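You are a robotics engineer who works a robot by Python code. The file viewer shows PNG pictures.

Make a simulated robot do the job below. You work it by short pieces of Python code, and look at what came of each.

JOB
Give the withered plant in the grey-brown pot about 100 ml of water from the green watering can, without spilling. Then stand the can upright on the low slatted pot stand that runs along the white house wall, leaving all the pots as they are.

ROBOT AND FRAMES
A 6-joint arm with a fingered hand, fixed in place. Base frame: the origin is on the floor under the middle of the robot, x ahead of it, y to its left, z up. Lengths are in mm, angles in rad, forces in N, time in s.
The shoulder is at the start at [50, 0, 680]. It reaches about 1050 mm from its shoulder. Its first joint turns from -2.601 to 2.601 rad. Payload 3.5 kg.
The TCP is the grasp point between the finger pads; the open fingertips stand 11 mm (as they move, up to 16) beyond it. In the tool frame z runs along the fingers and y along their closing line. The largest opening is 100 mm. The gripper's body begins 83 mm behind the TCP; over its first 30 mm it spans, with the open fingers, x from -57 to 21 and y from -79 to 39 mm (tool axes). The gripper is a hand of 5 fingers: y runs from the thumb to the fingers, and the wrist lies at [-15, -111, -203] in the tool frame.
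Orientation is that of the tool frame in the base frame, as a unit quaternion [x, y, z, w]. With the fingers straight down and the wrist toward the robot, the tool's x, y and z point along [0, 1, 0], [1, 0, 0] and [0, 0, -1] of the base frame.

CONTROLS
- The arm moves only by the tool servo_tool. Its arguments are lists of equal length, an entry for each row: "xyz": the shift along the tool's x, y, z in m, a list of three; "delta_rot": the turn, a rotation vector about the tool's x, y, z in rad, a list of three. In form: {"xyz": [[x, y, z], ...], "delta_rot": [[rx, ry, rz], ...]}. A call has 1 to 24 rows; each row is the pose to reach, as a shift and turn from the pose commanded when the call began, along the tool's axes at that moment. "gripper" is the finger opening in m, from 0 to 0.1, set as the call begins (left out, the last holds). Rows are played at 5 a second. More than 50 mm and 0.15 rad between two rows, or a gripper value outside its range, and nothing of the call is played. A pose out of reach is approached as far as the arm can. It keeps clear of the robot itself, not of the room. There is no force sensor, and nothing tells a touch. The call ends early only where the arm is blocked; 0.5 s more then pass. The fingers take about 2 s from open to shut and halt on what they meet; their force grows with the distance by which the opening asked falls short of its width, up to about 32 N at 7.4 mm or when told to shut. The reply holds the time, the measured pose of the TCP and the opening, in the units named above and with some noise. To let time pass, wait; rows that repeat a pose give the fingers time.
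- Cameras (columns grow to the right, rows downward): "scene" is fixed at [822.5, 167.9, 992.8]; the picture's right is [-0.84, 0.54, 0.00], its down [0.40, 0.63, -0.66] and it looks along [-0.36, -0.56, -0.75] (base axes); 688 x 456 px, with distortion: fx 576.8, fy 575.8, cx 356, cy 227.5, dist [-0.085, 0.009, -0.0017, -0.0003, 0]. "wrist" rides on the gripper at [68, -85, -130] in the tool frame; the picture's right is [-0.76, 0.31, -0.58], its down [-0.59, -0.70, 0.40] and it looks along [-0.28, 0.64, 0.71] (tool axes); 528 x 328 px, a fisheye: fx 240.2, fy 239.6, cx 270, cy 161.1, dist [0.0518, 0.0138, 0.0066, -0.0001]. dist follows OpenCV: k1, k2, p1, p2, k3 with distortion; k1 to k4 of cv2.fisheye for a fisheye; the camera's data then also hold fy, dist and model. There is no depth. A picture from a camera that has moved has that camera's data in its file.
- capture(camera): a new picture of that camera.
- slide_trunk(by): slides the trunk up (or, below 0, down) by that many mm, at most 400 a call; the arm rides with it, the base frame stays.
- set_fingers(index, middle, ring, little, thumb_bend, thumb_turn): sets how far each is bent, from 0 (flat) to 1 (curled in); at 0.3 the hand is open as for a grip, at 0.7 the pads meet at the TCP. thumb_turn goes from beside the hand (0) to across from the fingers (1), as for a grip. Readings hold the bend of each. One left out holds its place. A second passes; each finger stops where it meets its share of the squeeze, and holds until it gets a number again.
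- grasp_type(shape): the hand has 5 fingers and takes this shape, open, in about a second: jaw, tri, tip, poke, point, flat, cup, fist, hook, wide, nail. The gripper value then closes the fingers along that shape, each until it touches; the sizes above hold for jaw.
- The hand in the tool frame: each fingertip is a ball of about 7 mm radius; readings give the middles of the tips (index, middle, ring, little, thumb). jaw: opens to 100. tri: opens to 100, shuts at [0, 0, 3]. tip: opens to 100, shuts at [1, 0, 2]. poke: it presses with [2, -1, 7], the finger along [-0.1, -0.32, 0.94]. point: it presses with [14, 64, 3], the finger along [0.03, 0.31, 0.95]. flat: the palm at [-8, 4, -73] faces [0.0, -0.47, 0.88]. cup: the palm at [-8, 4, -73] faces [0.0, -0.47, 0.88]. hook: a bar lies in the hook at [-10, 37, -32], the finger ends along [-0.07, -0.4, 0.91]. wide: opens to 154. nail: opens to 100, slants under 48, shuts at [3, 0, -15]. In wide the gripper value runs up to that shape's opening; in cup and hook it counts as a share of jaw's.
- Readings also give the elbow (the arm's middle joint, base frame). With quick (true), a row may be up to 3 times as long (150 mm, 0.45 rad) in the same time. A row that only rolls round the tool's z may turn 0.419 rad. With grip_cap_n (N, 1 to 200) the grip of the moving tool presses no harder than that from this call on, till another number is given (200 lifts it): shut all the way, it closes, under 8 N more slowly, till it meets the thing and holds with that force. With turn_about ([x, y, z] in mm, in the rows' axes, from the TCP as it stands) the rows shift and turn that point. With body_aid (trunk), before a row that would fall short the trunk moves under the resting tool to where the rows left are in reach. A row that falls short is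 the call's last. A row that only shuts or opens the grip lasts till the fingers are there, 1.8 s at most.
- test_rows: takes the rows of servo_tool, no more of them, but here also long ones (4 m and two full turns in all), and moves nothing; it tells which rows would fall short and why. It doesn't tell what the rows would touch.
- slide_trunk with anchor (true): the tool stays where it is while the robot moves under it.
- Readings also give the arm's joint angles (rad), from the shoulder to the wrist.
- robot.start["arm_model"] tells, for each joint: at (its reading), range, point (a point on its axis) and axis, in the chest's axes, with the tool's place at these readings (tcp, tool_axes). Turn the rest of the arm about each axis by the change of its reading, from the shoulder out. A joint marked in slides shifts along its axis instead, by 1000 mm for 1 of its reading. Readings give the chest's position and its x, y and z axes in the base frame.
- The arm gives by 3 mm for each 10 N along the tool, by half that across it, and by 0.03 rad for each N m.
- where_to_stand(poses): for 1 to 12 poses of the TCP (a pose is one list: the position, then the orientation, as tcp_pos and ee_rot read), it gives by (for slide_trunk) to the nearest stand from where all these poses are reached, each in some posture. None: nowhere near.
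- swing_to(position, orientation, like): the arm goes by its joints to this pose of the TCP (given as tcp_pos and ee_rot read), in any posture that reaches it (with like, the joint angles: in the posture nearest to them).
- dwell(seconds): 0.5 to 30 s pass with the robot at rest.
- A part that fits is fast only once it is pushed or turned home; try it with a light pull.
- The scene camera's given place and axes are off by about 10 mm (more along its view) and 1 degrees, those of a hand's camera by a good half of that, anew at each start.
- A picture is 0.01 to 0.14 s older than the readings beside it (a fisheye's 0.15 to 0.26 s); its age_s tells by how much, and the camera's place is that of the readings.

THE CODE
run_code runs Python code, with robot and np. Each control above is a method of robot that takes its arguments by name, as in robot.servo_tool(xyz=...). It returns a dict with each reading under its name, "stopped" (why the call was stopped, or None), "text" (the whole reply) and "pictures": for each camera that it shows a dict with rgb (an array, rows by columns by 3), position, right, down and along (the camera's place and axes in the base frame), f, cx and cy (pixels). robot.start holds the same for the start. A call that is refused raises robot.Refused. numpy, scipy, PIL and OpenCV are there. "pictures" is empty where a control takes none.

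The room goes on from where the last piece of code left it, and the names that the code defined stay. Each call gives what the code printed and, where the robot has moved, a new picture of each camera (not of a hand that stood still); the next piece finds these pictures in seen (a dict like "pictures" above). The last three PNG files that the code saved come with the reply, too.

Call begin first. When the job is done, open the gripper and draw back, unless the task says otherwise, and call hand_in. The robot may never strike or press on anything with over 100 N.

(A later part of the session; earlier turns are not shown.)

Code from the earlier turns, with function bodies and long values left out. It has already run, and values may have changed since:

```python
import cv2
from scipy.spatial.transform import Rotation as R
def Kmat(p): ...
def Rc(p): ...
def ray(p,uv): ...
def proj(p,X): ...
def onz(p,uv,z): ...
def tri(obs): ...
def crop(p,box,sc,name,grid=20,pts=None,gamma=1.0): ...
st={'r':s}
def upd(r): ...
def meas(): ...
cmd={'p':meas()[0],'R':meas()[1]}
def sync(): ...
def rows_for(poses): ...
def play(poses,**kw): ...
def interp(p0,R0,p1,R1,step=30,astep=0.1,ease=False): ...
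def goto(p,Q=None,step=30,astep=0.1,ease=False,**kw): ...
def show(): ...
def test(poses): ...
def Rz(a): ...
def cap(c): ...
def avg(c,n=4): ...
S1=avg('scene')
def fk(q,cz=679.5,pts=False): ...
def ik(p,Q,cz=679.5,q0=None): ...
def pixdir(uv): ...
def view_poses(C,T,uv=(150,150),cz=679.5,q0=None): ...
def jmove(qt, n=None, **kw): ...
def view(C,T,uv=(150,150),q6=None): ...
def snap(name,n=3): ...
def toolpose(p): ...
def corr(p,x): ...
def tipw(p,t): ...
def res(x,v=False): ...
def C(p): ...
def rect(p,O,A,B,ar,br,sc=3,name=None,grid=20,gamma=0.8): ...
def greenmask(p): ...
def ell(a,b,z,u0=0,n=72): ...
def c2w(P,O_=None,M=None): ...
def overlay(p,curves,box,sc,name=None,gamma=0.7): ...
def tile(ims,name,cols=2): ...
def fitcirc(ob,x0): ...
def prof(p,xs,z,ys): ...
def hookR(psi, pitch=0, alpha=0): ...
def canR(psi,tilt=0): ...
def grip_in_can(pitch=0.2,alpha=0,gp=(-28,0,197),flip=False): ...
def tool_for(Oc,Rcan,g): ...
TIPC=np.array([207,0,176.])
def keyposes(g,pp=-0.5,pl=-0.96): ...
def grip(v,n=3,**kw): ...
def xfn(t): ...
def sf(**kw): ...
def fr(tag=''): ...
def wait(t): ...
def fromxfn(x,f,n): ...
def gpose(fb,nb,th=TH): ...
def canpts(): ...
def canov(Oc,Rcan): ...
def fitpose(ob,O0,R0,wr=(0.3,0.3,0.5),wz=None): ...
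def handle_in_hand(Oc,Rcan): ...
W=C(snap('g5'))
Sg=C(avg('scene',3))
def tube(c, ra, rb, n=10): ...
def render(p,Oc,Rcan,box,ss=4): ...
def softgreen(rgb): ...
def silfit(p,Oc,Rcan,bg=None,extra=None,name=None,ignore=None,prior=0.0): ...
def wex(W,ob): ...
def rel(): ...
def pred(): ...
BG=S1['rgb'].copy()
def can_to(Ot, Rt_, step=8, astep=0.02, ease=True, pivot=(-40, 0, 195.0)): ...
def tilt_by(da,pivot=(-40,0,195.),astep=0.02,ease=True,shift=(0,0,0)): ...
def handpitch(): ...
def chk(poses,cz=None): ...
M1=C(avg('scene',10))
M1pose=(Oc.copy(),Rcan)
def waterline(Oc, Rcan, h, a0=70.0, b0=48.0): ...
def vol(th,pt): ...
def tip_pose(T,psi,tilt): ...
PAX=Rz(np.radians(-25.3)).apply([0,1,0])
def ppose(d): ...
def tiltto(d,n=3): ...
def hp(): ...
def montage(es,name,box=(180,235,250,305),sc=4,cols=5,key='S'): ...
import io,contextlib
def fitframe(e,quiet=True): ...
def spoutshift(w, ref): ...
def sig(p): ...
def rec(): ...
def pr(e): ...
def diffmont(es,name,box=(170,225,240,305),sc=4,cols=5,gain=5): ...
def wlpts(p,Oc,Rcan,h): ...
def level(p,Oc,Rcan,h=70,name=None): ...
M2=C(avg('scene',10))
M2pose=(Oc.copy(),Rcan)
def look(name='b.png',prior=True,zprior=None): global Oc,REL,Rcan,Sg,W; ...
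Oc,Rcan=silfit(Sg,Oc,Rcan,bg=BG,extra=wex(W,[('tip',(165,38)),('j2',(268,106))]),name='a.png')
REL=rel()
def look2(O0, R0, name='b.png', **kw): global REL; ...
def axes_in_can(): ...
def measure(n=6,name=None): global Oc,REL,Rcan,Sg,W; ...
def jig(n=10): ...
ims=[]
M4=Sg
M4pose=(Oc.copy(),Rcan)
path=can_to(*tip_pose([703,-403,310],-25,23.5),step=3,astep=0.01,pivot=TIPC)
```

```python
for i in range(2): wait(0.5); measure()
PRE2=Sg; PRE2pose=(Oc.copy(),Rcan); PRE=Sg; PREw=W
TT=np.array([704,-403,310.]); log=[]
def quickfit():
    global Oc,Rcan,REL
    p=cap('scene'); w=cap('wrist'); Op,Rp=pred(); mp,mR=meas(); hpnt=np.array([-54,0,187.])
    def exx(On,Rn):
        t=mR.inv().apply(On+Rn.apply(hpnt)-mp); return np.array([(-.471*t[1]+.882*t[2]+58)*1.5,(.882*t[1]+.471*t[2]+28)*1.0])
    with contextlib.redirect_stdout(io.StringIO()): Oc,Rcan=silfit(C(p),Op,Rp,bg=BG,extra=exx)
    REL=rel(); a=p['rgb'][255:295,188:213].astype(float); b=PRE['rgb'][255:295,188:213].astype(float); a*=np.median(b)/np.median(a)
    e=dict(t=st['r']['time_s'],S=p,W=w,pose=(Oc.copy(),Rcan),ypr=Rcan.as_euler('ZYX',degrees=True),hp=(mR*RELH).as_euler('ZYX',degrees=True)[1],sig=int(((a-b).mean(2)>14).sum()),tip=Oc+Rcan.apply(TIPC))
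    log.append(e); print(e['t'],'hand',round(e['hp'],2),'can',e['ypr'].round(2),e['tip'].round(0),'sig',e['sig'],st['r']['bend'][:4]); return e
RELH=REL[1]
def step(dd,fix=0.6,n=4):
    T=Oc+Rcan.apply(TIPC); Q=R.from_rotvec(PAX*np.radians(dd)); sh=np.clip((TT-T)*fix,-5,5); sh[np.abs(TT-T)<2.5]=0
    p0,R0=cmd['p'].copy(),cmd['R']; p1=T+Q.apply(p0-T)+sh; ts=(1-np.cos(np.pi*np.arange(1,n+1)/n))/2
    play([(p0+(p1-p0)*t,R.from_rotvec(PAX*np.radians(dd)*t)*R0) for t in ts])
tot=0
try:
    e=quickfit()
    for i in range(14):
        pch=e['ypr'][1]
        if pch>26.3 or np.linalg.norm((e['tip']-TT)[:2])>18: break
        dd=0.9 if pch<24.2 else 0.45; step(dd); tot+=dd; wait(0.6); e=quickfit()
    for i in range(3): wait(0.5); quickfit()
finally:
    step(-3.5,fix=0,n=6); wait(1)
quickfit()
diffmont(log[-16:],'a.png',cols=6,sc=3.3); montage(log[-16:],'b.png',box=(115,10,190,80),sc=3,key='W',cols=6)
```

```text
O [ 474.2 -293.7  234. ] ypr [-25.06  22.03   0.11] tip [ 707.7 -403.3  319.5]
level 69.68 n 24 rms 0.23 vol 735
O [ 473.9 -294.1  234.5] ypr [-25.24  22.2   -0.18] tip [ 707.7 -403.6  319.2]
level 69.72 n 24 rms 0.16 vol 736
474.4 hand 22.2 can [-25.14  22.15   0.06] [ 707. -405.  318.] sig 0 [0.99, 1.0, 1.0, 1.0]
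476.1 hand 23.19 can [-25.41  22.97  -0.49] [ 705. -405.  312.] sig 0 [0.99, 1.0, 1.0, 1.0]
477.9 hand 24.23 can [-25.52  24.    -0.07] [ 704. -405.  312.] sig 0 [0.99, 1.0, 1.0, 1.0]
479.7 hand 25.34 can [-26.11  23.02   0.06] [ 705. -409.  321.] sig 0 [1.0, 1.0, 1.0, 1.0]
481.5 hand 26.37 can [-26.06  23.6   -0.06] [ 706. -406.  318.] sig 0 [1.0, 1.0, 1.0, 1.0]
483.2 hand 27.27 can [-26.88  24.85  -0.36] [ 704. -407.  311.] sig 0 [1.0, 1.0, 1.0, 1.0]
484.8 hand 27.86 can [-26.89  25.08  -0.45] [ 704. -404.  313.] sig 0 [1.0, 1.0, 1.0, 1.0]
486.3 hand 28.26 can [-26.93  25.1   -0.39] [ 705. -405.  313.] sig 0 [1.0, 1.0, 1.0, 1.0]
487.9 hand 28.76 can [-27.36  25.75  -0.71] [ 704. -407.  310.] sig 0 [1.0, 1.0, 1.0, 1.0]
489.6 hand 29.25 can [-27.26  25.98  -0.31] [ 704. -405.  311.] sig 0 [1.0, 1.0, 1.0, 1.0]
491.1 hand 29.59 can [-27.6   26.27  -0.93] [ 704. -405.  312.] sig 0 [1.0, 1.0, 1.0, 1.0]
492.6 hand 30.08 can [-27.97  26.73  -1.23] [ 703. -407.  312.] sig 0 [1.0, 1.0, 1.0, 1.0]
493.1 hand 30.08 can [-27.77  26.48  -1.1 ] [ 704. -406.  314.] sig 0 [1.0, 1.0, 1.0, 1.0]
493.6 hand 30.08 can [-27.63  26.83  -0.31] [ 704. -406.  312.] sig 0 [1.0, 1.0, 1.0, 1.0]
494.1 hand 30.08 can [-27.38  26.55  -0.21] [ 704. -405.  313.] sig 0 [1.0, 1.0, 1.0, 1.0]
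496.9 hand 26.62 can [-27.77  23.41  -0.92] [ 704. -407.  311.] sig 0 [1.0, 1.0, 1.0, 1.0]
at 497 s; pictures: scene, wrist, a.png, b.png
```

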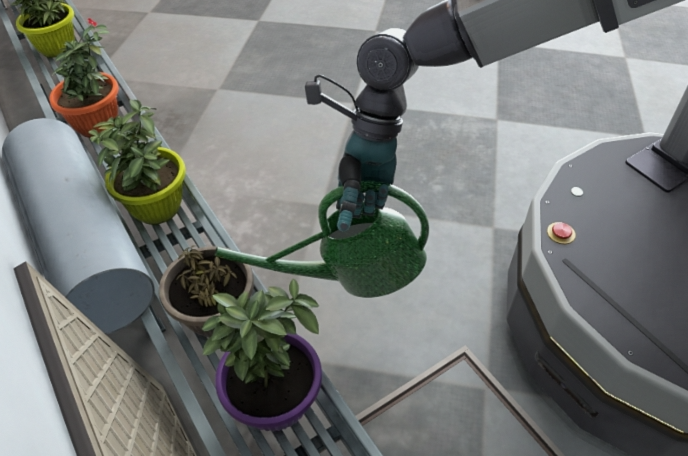

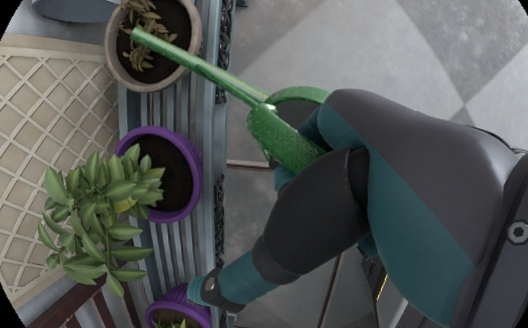

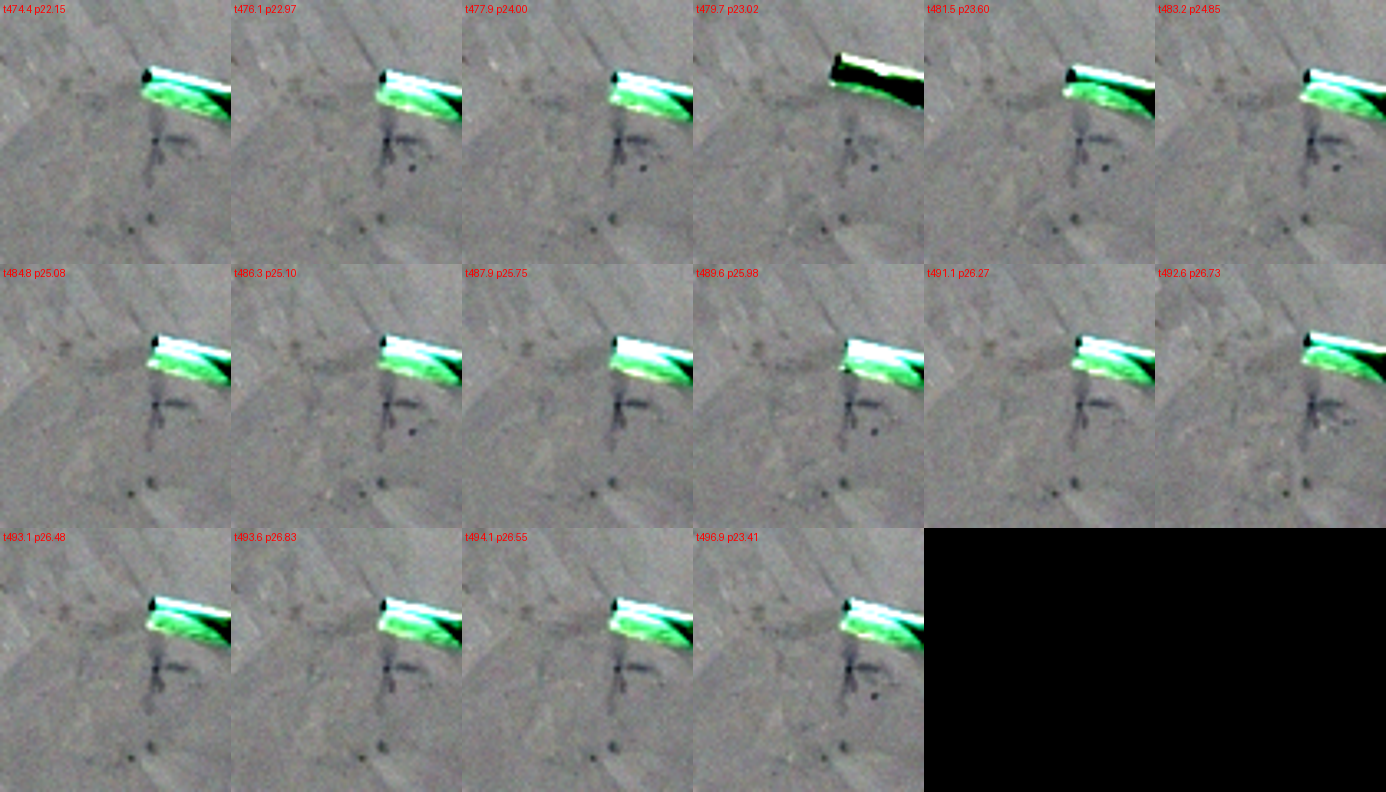

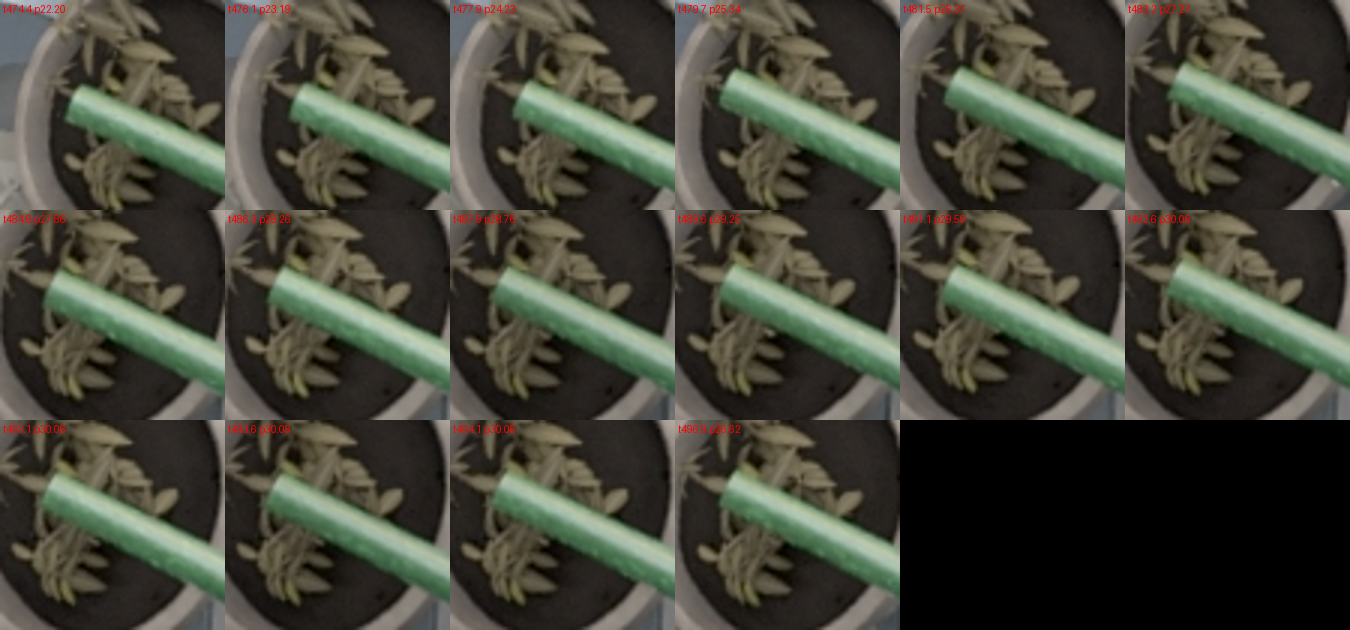

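```python
montage(log[6:15],'b.png',box=(195,238,235,278),sc=7,cols=5)
ims=[]
for i in range(3): wait(0.7); ims.append(measure())
ims.append(level(PRE2,*PRE2pose)); tile(ims,'a.png')
for e in log[5:15]:
    print(e['t'],end=' '); level(C(e['S']),*e['pose'],h=68)
```

```text
O [ 473.8 -287.1  233.8] ypr [-27.64  23.08  -1.09] tip [ 705.2 -404.5  314.5]
level 70.77 n 23 rms 0.39 vol 746
O [ 474.1 -286.   234.6] ypr [-27.65  23.18  -0.93] tip [ 705.4 -404.   314.9]
level 70.43 n 21 rms 0.11 vol 743
O [ 472.6 -287.1  232.1] ypr [-27.64  23.55  -0.69] tip [ 704.  -405.9  310.7]
level 70.03 n 21 rms 0.12 vol 739
level 69.72 n 24 rms 0.16 vol 736
483.2 level 70.11 n 22 rms 0.21 vol 741
484.8 level 70.2 n 22 rms 0.13 vol 742
486.3 level 71.08 n 21 rms 0.14 vol 750
487.9 level 70.57 n 22 rms 0.35 vol 745
489.6 level 70.07 n 21 rms 0.14 vol 740
491.1 level 71.64 n 22 rms 0.25 vol 756
492.6 level 72.06 n 21 rms 0.21 vol 760
493.1 level 71.53 n 21 rms 0.13 vol 755
493.6 level 70.01 n 21 rms 0.19 vol 740
494.1 level 69.59 n 20 rms 0.14 vol 736
at 499 s; pictures: scene, wrist, b.png, a.png
```

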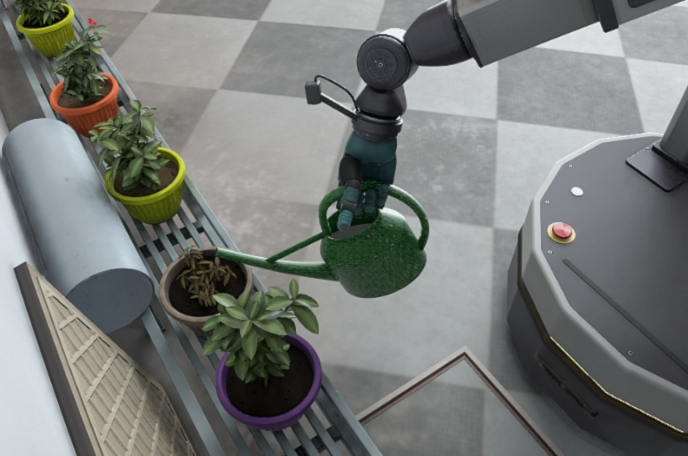

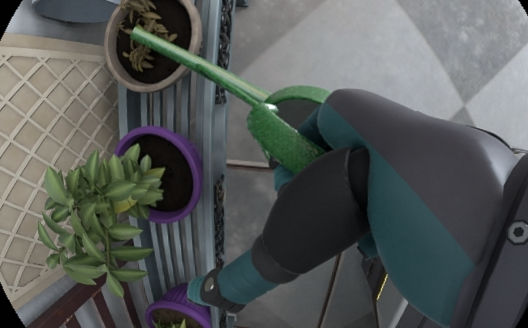

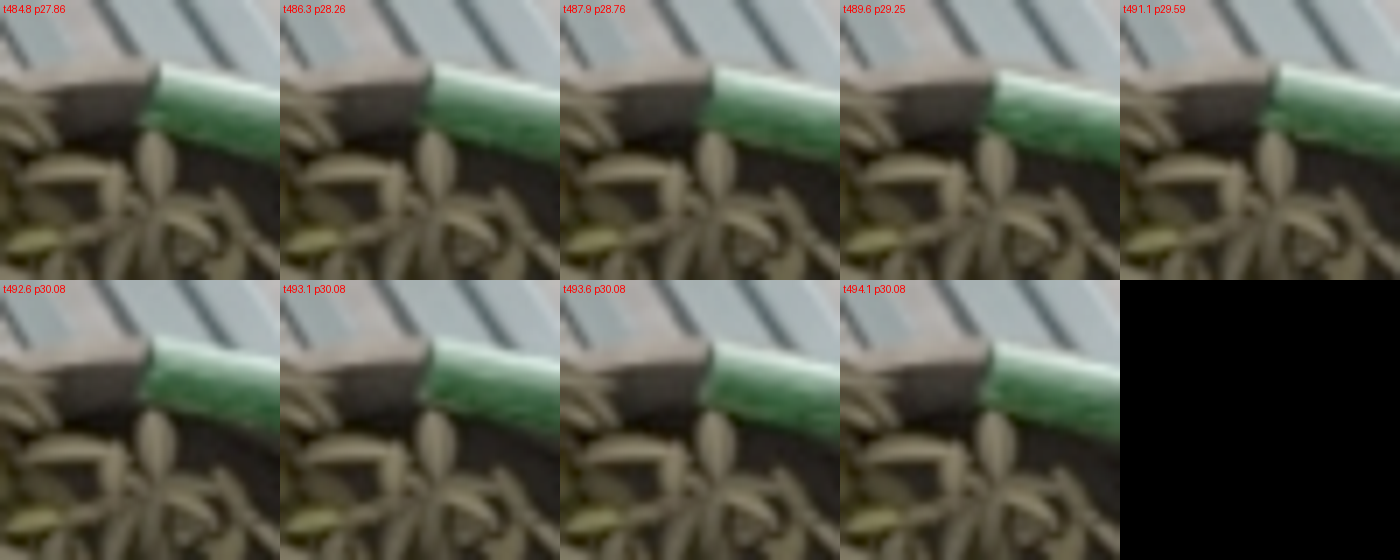

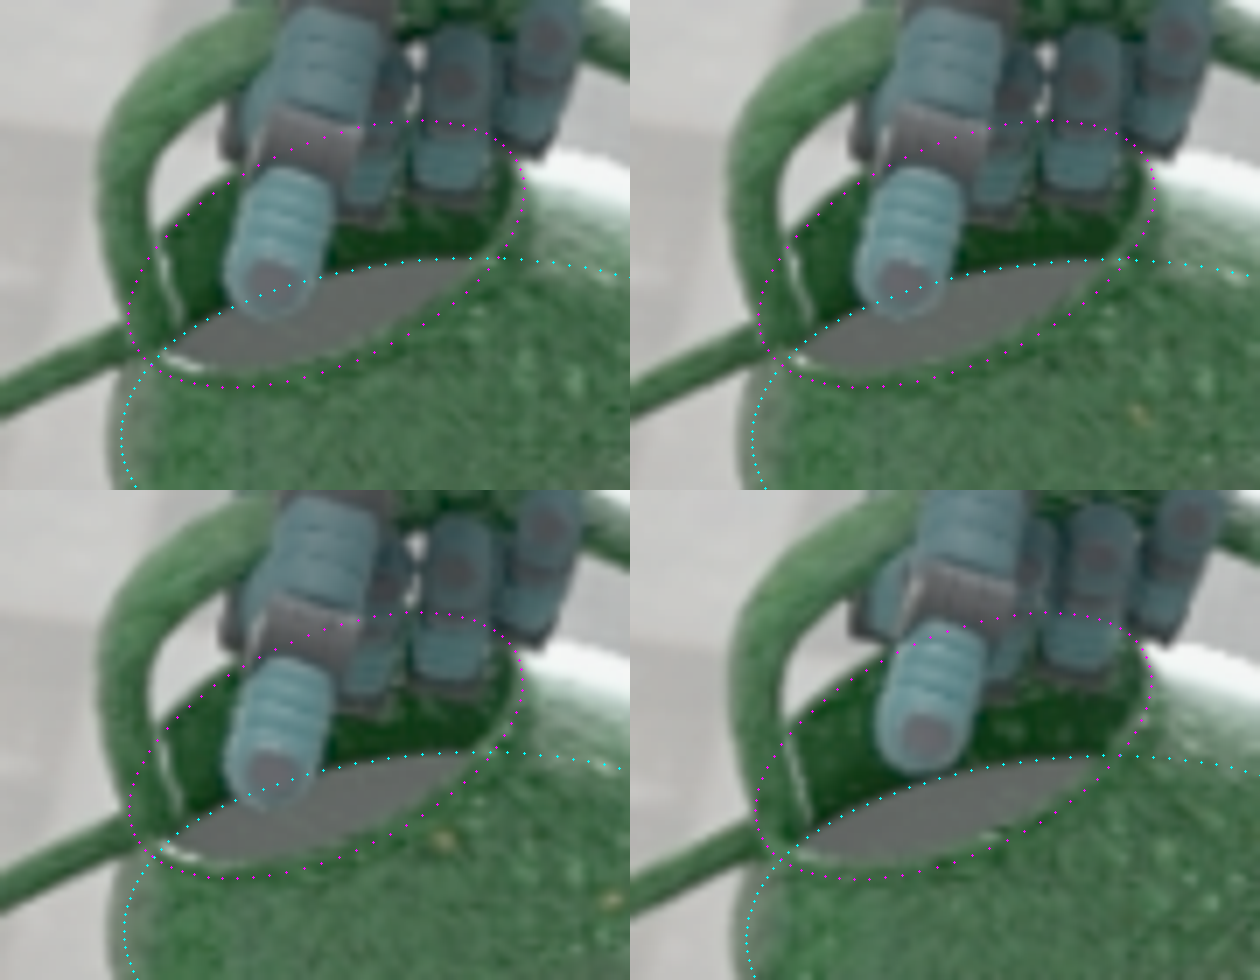

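```python
def sig2(p):
    a=p['rgb'][250:298,186:212].astype(float); b=S1['rgb'][250:298,186:212].astype(float); a*=np.median(b)/np.median(a)
    return int(((a-b).mean(2)>16).sum())
def burst(n=4):
    fs=[cap('scene') for _ in range(n)]; sg=[sig2(f) for f in fs]; return fs,sg
n0=len(log); allfr=[]
try:
    step(3.2,fix=0,n=7); wait(0.5); e=quickfit()
    for i in range(12):
        if e['ypr'][1]>28.4 or np.linalg.norm((e['tip']-TT)[:2])>18: break
        step(0.4); wait(0.5); fs,sg=burst(); e=quickfit(); print('   burst',sg); allfr+= [dict(S=f,t=e['t'],hp=e['ypr'][1],sg=g) for f,g in zip(fs,sg)]
        if sum(g>=2 for g in sg+[sig2(e['S'])])>=2: break
finally:
    step(-3.5,fix=0,n=6); wait(1)
quickfit()
diffmont(allfr[-12:],'a.png',cols=6,sc=3.3); montage(log[n0:][-12:],'b.png',box=(115,10,190,80),sc=3,key='W',cols=6)
```

```text
501.4 hand 29.28 can [-28.24  25.62  -1.12] [ 704. -409.  313.] sig 24 [1.0, 1.0, 1.0, 1.0]
503.5 hand 29.67 can [-28.43  25.64  -0.99] [ 705. -405.  313.] sig 8 [1.0, 1.0, 1.0, 1.0]
   burst [16, 5, 6, 6]
506.0 hand 26.24 can [-28.1   22.64  -0.2 ] [ 703. -405.  310.] sig 0 [1.0, 1.0, 1.0, 1.0]
at 506 s; pictures: scene, wrist, a.png, b.png
```

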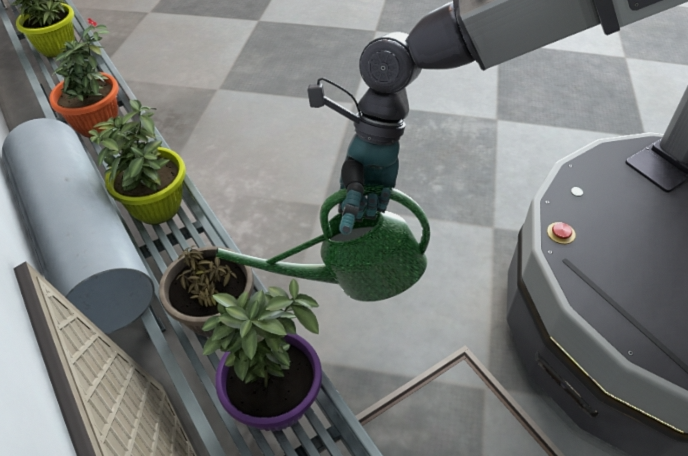

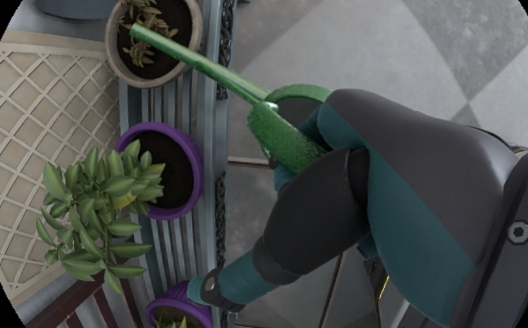

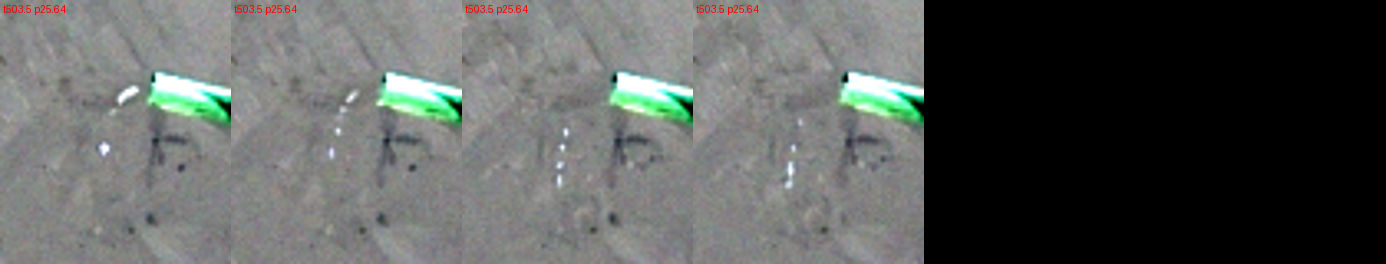

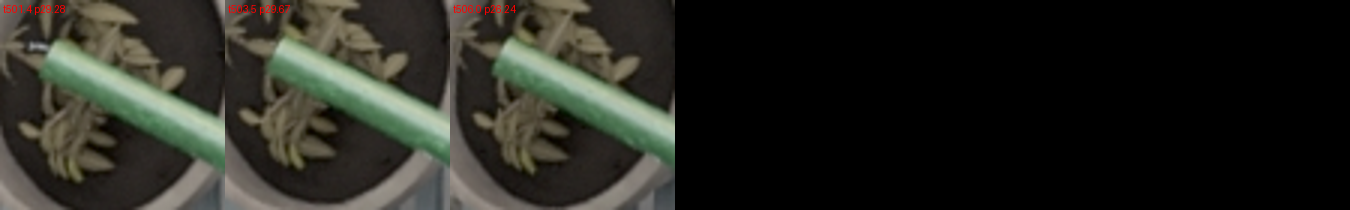

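```python
def lev(e,h=68):
    buf=io.StringIO()
    try:
        with contextlib.redirect_stdout(buf): level(C(e['S']),*e['pose'],h=h)
        v=float(buf.getvalue().split()[1])
    except Exception as ex_: return np.nan
    e['h']=v; e['hc']=v+1.6*(e['ypr'][2]+0.3); return e['hc']
print([round(lev(e),1) for e in log])
n0=len(log); hs=[]
try:
    step(2.4,fix=0,n=8); wait(0.5); e=quickfit()
    for i in range(16):
        hs.append(lev(e,h=np.nanmean(hs[-2:]) if hs else 69)); print('      level',round(hs[-1],1))
        if (len(hs)>1 and np.nanmean(hs[-2:])<65) or np.linalg.norm((e['tip']-TT)[:2])>18 or e['hp']>35: break
        if e['ypr'][1]<27.4: step(0.5)
        wait(0.5); e=quickfit()
finally:
    step(-3.5,fix=0,n=6); wait(1)
e=quickfit(); print(lev(e))
diffmont(log[n0:][-18:],'a.png',cols=6,sc=3.3); montage(log[n0:][-18:],'b.png',box=(110,0,185,70),sc=3,key='W',cols=6)
```

```text
[np.float64(70.5), np.float64(69.8), np.float64(70.5), np.float64(70.8), np.float64(70.0), np.float64(70.0), np.float64(70.0), np.float64(70.9), np.float64(69.9), np.float64(70.1), np.float64(70.6), np.float64(70.6), np.float64(70.2), np.float64(70.0), np.float64(69.7), np.float64(70.1), np.float64(69.5), np.float64(68.1), np.float64(69.8)]
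508.4 hand 28.56 can [-28.37  24.6   -0.69] [ 705. -405.  313.] sig 0 [1.0, 1.0, 1.0, 1.0]
      level 68.9
509.8 hand 28.91 can [-28.32  24.51  -0.65] [ 705. -405.  313.] sig 0 [1.0, 1.0, 1.0, 1.0]
      level 69.9
511.8 hand 29.61 can [-28.69  24.86  -0.66] [ 705. -407.  313.] sig 3 [1.0, 1.0, 1.0, 1.0]
      level 71.0
513.9 hand 30.67 can [-29.07  25.9   -1.56] [ 703. -406.  310.] sig 12 [1.0, 1.0, 1.0, 1.0]
      level 68.8
515.5 hand 30.41 can [-29.17  25.88  -0.37] [ 704. -406.  310.] sig 0 [1.0, 1.0, 1.0, 1.0]
      level 70.0
517.9 hand 31.08 can [-30.13  25.31  -1.47] [ 704. -408.  314.] sig 6 [1.0, 1.0, 1.0, 1.0]
      level 70.1
520.3 hand 31.59 can [-30.51  26.77  -1.49] [ 702. -405.  308.] sig 34 [1.0, 1.0, 1.0, 1.0]
      level 66.5
521.9 hand 31.97 can [-30.36  26.72  -1.28] [ 703. -403.  311.] sig 0 [1.0, 1.0, 1.0, 1.0]
      level 66.6
523.7 hand 32.44 can [-30.73  27.05  -1.61] [ 703. -406.  310.] sig 0 [1.0, 1.0, 1.0, 1.0]
      level 68.9
525.2 hand 32.87 can [-30.81  27.56  -1.21] [ 702. -405.  310.] sig 0 [1.0, 1.0, 1.0, 1.0]
      level 67.9
525.8 hand 32.87 can [-30.63  27.28  -1.59] [ 702. -404.  311.] sig 0 [1.0, 1.0, 1.0, 1.0]
      level 67.5
527.7 hand 33.59 can [-31.27  28.24  -1.98] [ 701. -407.  309.] sig 0 [1.0, 1.0, 1.0, 1.0]
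      level 68.3
528.8 hand 33.59 can [-30.92  28.17  -0.85] [ 702. -405.  311.] sig 0 [1.0, 1.0, 1.0, 1.0]
      level 67.7
529.5 hand 33.59 can [-31.2   28.27  -1.27] [ 701. -406.  310.] sig 0 [1.0, 1.0, 1.0, 1.0]
      level 67.3
530.2 hand 33.59 can [-31.06  28.04  -1.3 ] [ 702. -406.  311.] sig 0 [1.0, 1.0, 1.0, 1.0]
      level 67.4
530.9 hand 33.59 can [-30.85  27.96  -1.15] [ 702. -405.  311.] sig 0 [1.0, 1.0, 1.0, 1.0]
      level 67.5
531.4 hand 33.59 can [-30.89  28.03  -0.98] [ 702. -405.  311.] sig 0 [1.0, 1.0, 1.0, 1.0]
534.2 hand 30.2 can [-31.22  25.31  -1.5 ] [ 700. -406.  309.] sig 0 [1.0, 1.0, 1.0, 1.0]
66.86550547907207
at 534 s; pictures: scene, wrist, a.png, b.png
```

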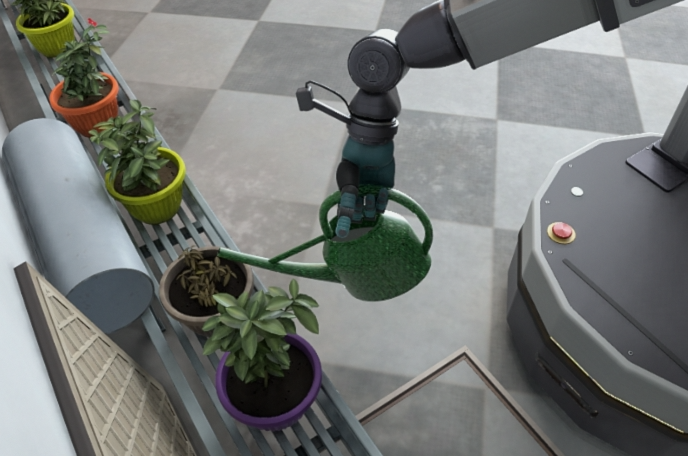

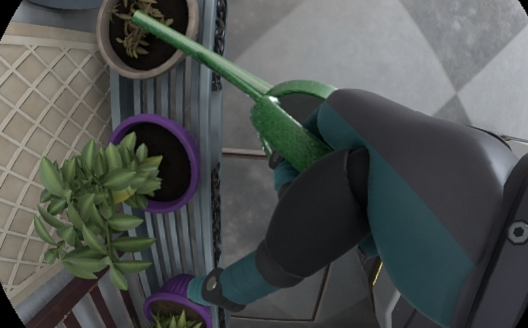

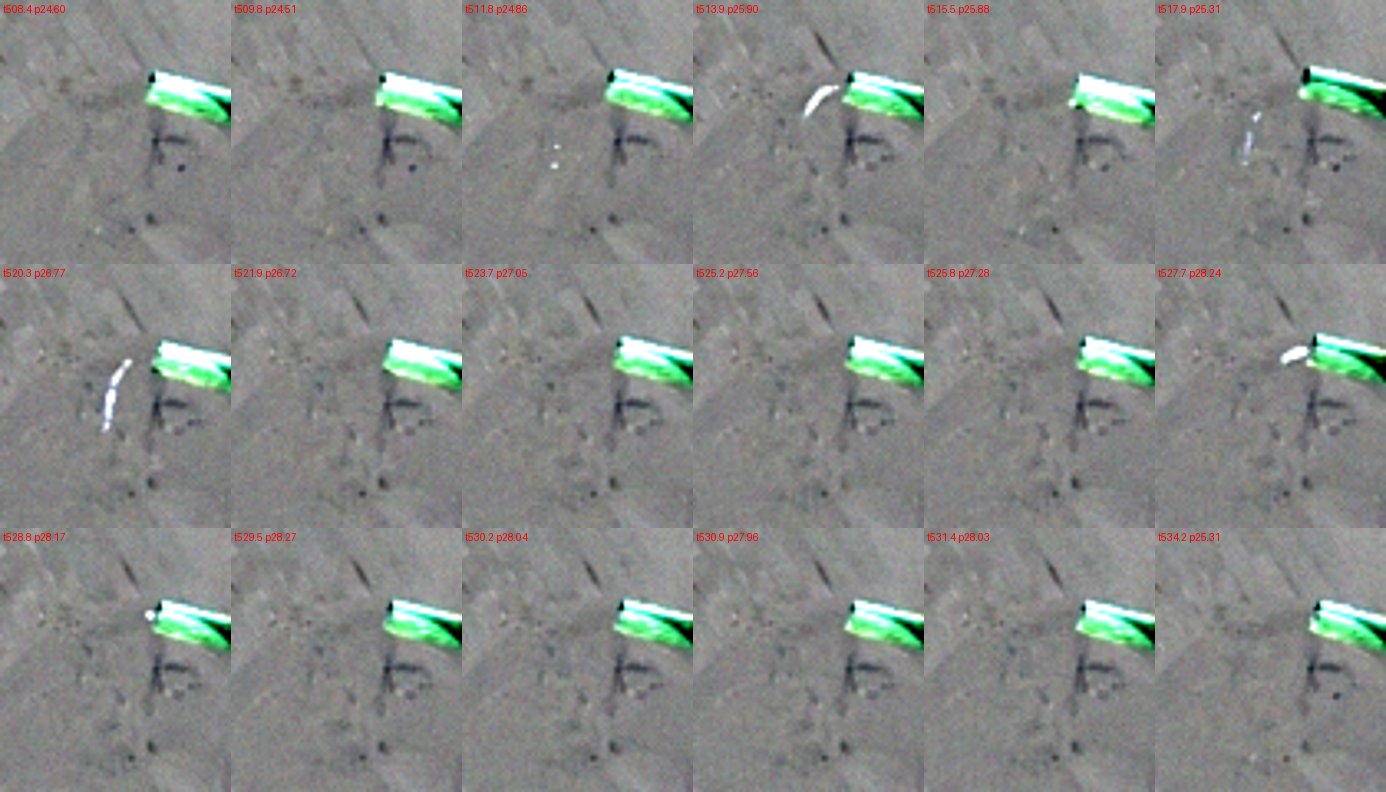

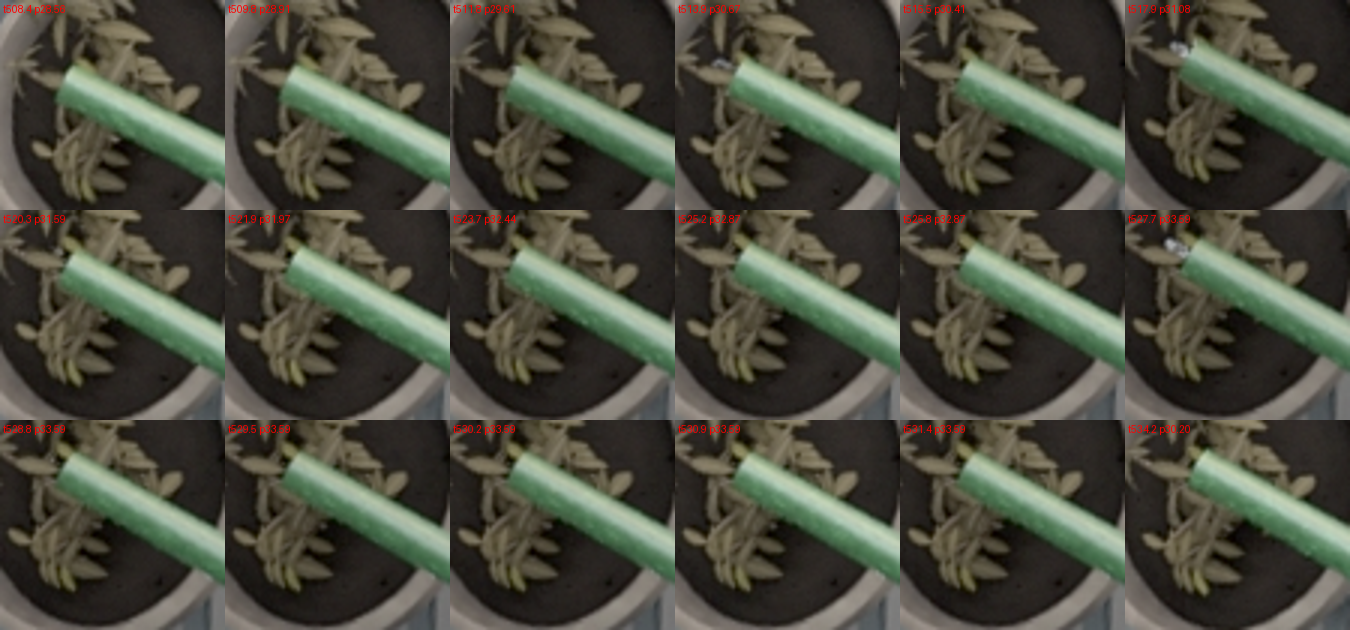

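```python
def wlpts(p,Oc,Rcan,h):
    Wl=waterline(Oc,Rcan,h); wl=proj(p,Wl); rim=proj(p,Oc+Rcan.apply(ell(42,28,135))).astype(np.float32)
    wl=wl[(Wl-Oc)@Rcan.apply([0,1,0])<0]; wl=wl[np.argsort(wl[:,0])]; pts=[]; img=p['rgb'].astype(float); ch=(img[...,0]+img[...,2])/2
    for x in range(int(wl[0,0])+1,int(wl[-1,0])):
        y=np.interp(x,wl[:,0],wl[:,1])
        if cv2.pointPolygonTest(rim,(float(x),float(y)),True)<3.3: continue
        y0=int(round(y)); col=ch[y0-3:y0+4,x]; lo,hi=col[0],col[-2:].max()
        if lo<22 and 38<hi<80 and img[y0+2,x,2]-img[y0+2,x,0]<10:
            half=(lo+hi)/2; k=np.argmax(col>half); pts.append((x,y0-3+k-1+(half-col[k-1])/(col[k]-col[k-1])))
    return np.array(pts)
print('before',np.round([lev(e,70) for e in log[:16]],1),np.nanmean([lev(e,70) for e in log[:16]]))
print('after',np.round([lev(e,67) for e in log[-8:]],1))
for nm,(p,ps) in dict(M1=(M1,M1pose),M2=(M2,M2pose),M4=(M4,M4pose),PRE2=(PRE2,PRE2pose)).items(): print(nm,ps[1].as_euler('ZYX',degrees=True).round(1),end=' '); level(p,*ps)
ims=[]
for i in range(4): wait(0.7); ims.append(measure(4))
tile(ims,'a.png'); print(handle_in_hand(Oc,Rcan)[3:11].tolist(),axes_in_can())
```

```text
before [70.5 69.7 70.4 70.8 70.  69.9 69.8 70.8 69.8 70.  70.5 70.5 70.1 70.1 69.7 70. ] 70.1673005334616
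after [67.5 68.2 67.8 67.3 67.4 67.5 67.6 66.7]
M1 [-58.   10.1  -0.3] level 70.55 n 30 rms 0.12 vol 736
M2 [-57.5  10.9  -0.1] level 70.36 n 13 rms 0.15 vol 735
M4 [-54.   18.4   1. ] level 69.95 n 36 rms 0.13 vol 736
PRE2 [-25.2  22.2  -0.2] level 69.67 n 28 rms 0.15 vol 735
O [ 475.8 -272.6  239.8] ypr [-30.87  24.81  -1.21] tip [ 702.4 -403.7  312.6]
level 67.87 n 21 rms 0.13 vol 718
O [ 475.9 -272.7  239.9] ypr [-31.07  24.93  -1.27] tip [ 702.2 -404.5  312.2]
level 67.51 n 21 rms 0.13 vol 715
O [ 475.6 -272.8  239.4] ypr [-31.02  24.95  -1.17] tip [ 701.9 -404.7  311.6]
level 67.65 n 21 rms 0.15 vol 716
O [ 475.3 -273.4  239. ] ypr [-30.91  24.88  -1.27] tip [ 702.  -404.6  311.5]
level 67.51 n 22 rms 0.14 vol 715
[[32.0, -7.0, -50.0], [22.0, -18.0, -52.0], [12.0, -25.0, -54.0], [-5.0, -32.0, -56.0], [-27.0, -33.0, -59.0], [-51.0, -28.0, -61.0], [-75.0, -13.0, -63.0], [-97.0, 9.0, -64.0]] [[-9.9, -2.3, 176.7], [-56.0, 0.9, 162.3]]
at 537 s; pictures: scene, wrist, a.png
```

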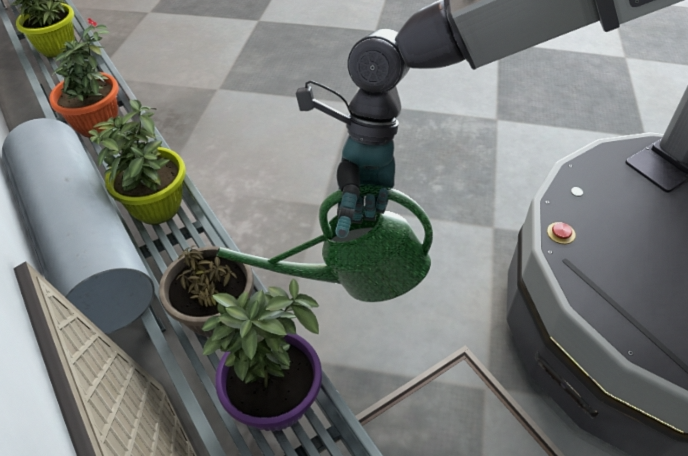

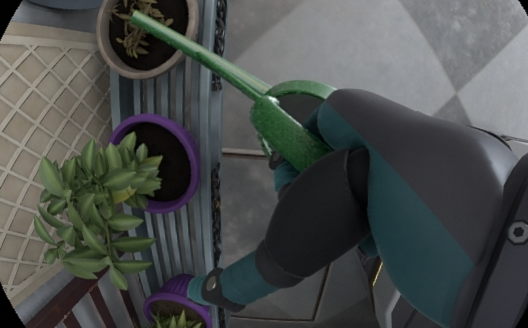

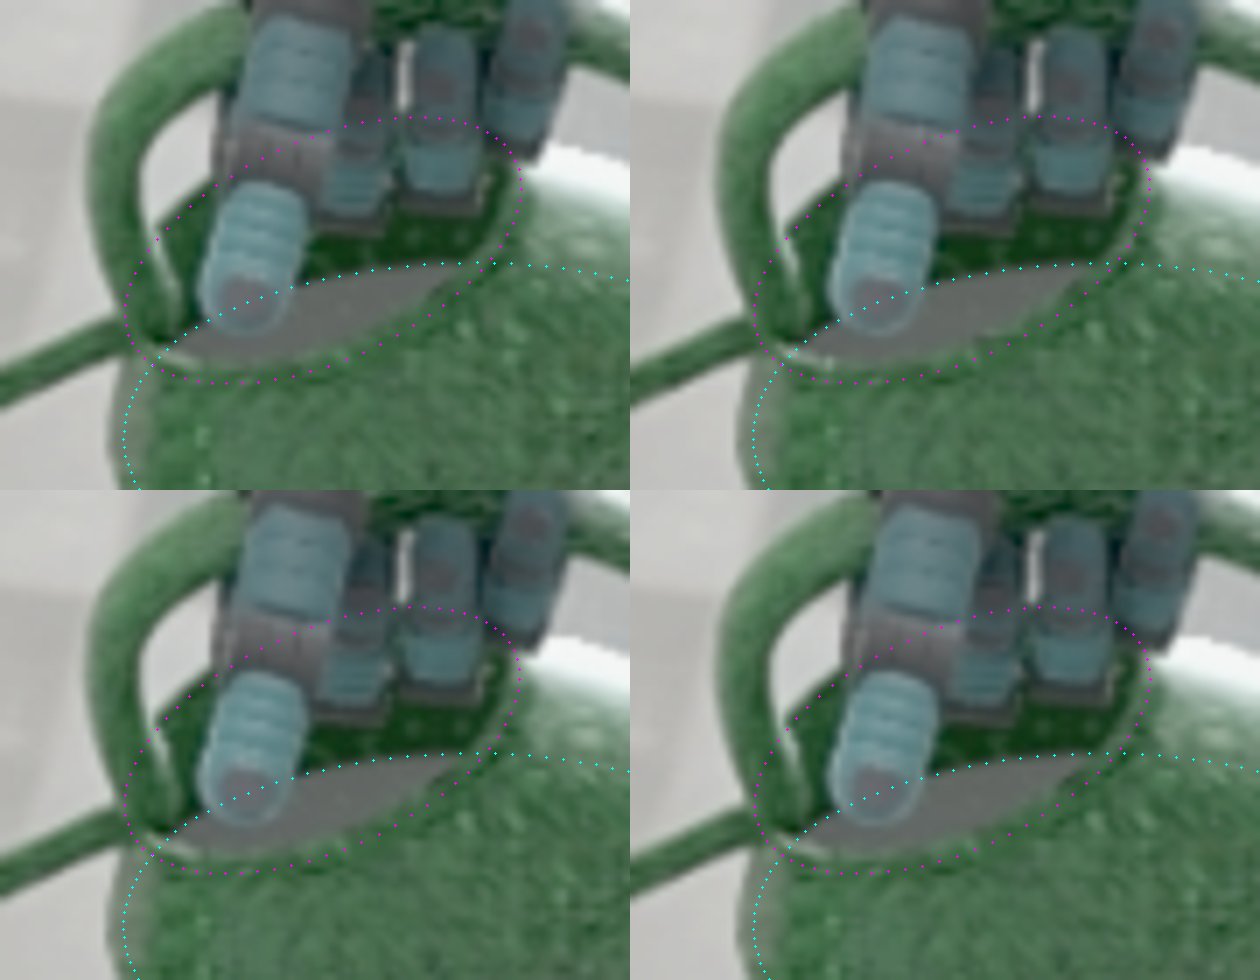

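```python
TT=np.array([702,-404,310.])
n0=len(log); hs=[]
try:
    step(3.0,fix=0,n=10); wait(0.5); e=quickfit()
    for i in range(24):
        hs.append(lev(e,h=np.nanmean(hs[-2:]) if hs else 67)); print('      level',round(hs[-1],1),round(e.get('h',0),1))
        if (len(hs)>1 and (np.mean(hs[-2:])<62.6 or np.isnan(hs[-2:]).all())) or np.linalg.norm((e['tip']-TT)[:2])>18 or e['hp']>40: break
        if e['ypr'][1]<30.3 and not (e['sig']>25 and log[-2]['sig']>25): step(0.5)
        wait(0.5); e=quickfit()
finally:
    step(-4,fix=0,n=7); wait(1)
e=quickfit(); print(lev(e,hs[-1]))
diffmont(log[n0:][-18:],'a.png',cols=6,sc=3.3); montage(log[n0:][-18:],'b.png',box=(110,0,185,70),sc=3,key='W',cols=6)
```

```text
539.9 hand 33.1 can [-31.36  26.8   -1.15] [ 702. -407.  313.] sig 1 [1.0, 1.0, 1.0, 1.0]
      level 69.4 70.8
542.0 hand 33.53 can [-31.72  27.9   -1.42] [ 701. -407.  308.] sig 0 [1.0, 1.0, 1.0, 1.0]
      level 66.7 68.5
543.5 hand 33.87 can [-31.7   27.96  -1.  ] [ 702. -404.  311.] sig 5 [1.0, 1.0, 1.0, 1.0]
      level 68.5 69.7
545.6 hand 34.38 can [-32.05  28.48  -1.38] [ 700. -405.  310.] sig 33 [1.0, 1.0, 1.0, 1.0]
      level 64.8 66.5
547.6 hand 35.1 can [-32.97  28.38  -1.53] [ 699. -410.  312.] sig 0 [1.0, 1.0, 1.0, 1.0]
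      level 70.3 72.3
549.6 hand 35.59 can [-37.13  27.43  -1.86] [ 695. -420.  320.] sig 5 [1.0, 1.0, 1.0, 1.0]
      level 69.4 71.8
551.5 hand 36.09 can [-37.16  28.26  -1.74] [ 696. -416.  312.] sig 29 [1.0, 1.0, 1.0, 1.0]
      level 65.1 67.4
553.4 hand 36.44 can [-37.95  28.71  -2.6 ] [ 700. -412.  313.] sig 42 [1.0, 1.0, 1.0, 1.0]
      level 62.3 66.0
554.6 hand 36.54 can [-37.62  28.54  -1.91] [ 700. -411.  314.] sig 141 [1.0, 1.0, 1.0, 1.0]
      level 61.1 63.7
557.9 hand 32.93 can [-36.89  25.01  -1.55] [ 700. -411.  313.] sig 154 [1.0, 1.0, 1.0, 1.0]
60.98624640974059
at 558 s; pictures: scene, wrist, a.png, b.png
```

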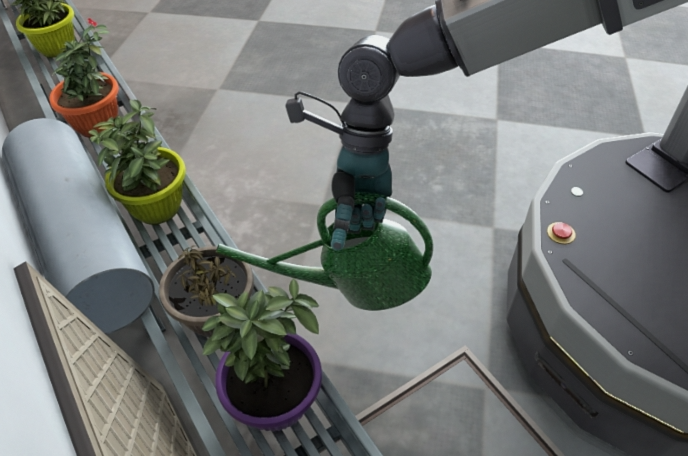

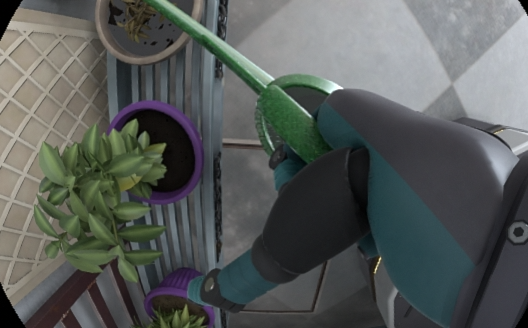

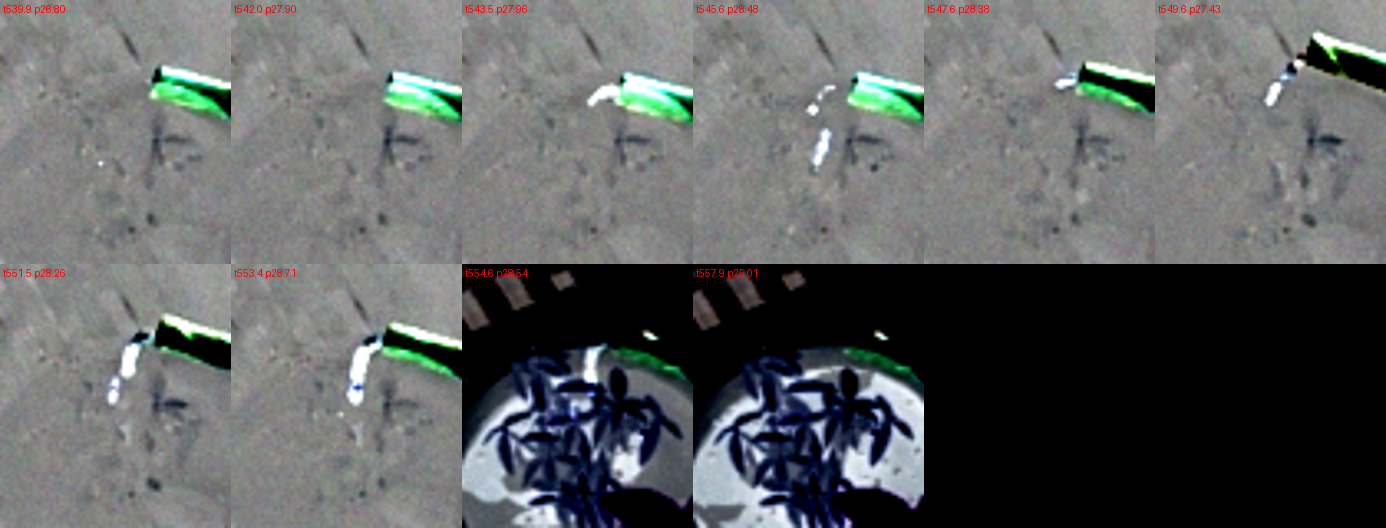

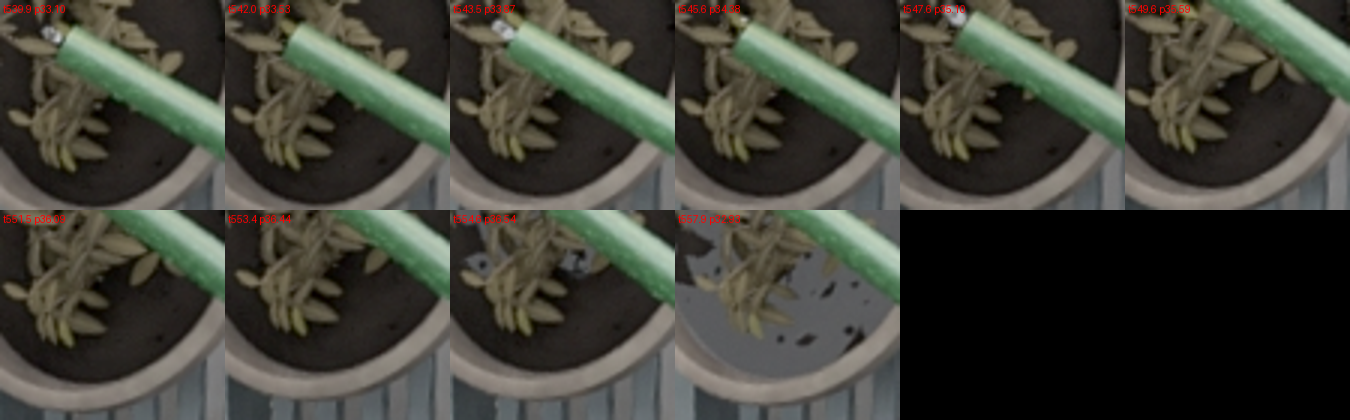

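```python
crop(C(avg('scene',4)),(130,200,330,350),6,'c.png',gamma=0.7,grid=0)
look()
T=Oc+Rcan.apply(TIPC); yaw=Rcan.as_euler('ZYX',degrees=True)[0]
path=can_to(*tip_pose(T+[0,0,14],yaw,19),step=3,astep=0.008,pivot=TIPC); play(path); show(); wait(2); look(); fr()
_level=level
def level(p,Oc,Rcan,h=63,name=None): return _level(p,Oc,Rcan,h=HG[0] if h==67 else h,name=name)
HG=[62]
ims=[]
for i in range(4): wait(0.7); ims.append(measure(4))
tile(ims,'a.png'); print(handle_in_hand(Oc,Rcan)[3:11].tolist(),axes_in_can())
```

```text
pred [ 487.5 -257.3  240.9] [-36.89  25.01  -1.55]
O [ 487.2 -257.   241.3] ypr [-37.04  25.3   -1.49] tip [ 699.3 -411.4  311.9]
t 562.8 tcp [ 568.5 -238.4  389.7] err [-0.078 -0.409 -1.649] rot err [0.002 0.004 0.002] open 48.4 q [0.628, 1.037, 0.0, 0.112, 0.461, -0.916, 1.304] chest z 886.6
pred [ 498.4 -257.4  226.9] [-36.85  19.07   0.04]
O [ 494.4 -259.7  227.3] ypr [-36.85  19.48  -1.18] tip [ 699.6 -409.   324.1]
 564.8 48.9 [1.0, 1.0, 1.0, 1.0, 0.15, 0.97] [[1.0, -45.0, -31.0], [-10.0, -38.0, -30.0], [-23.0, -43.0, -34.0], [-41.0, -48.0, -45.0], [9.0, -56.0, 31.0]]
O [ 494.5 -259.   227.6] ypr [-36.89  19.59  -1.08] tip [ 699.7 -408.9  324. ]
level 62.53 n 15 rms 0.15 vol 661
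O [ 495.4 -258.1  229.4] ypr [-36.84  19.43  -1.27] tip [ 700.8 -407.1  326.5]
level 62.45 n 16 rms 0.23 vol 660
O [ 494.1 -258.9  227.2] ypr [-36.92  19.77  -0.98] tip [ 699.3 -409.3  322.8]
level 62.64 n 15 rms 0.15 vol 662
O [ 495.2 -258.2  229.1] ypr [-36.78  19.48  -1.21] tip [ 700.8 -407.2  325.9]
level 62.46 n 15 rms 0.14 vol 660
[[31.0, -10.0, -56.0], [21.0, -21.0, -57.0], [11.0, -28.0, -58.0], [-7.0, -34.0, -58.0], [-29.0, -35.0, -59.0], [-53.0, -29.0, -59.0], [-77.0, -14.0, -58.0], [-99.0, 9.0, -58.0]] [[-7.5, 1.3, 175.0], [-54.1, -0.2, 162.0]]
at 568 s; pictures: scene, wrist, c.png, b.png, a.png
```

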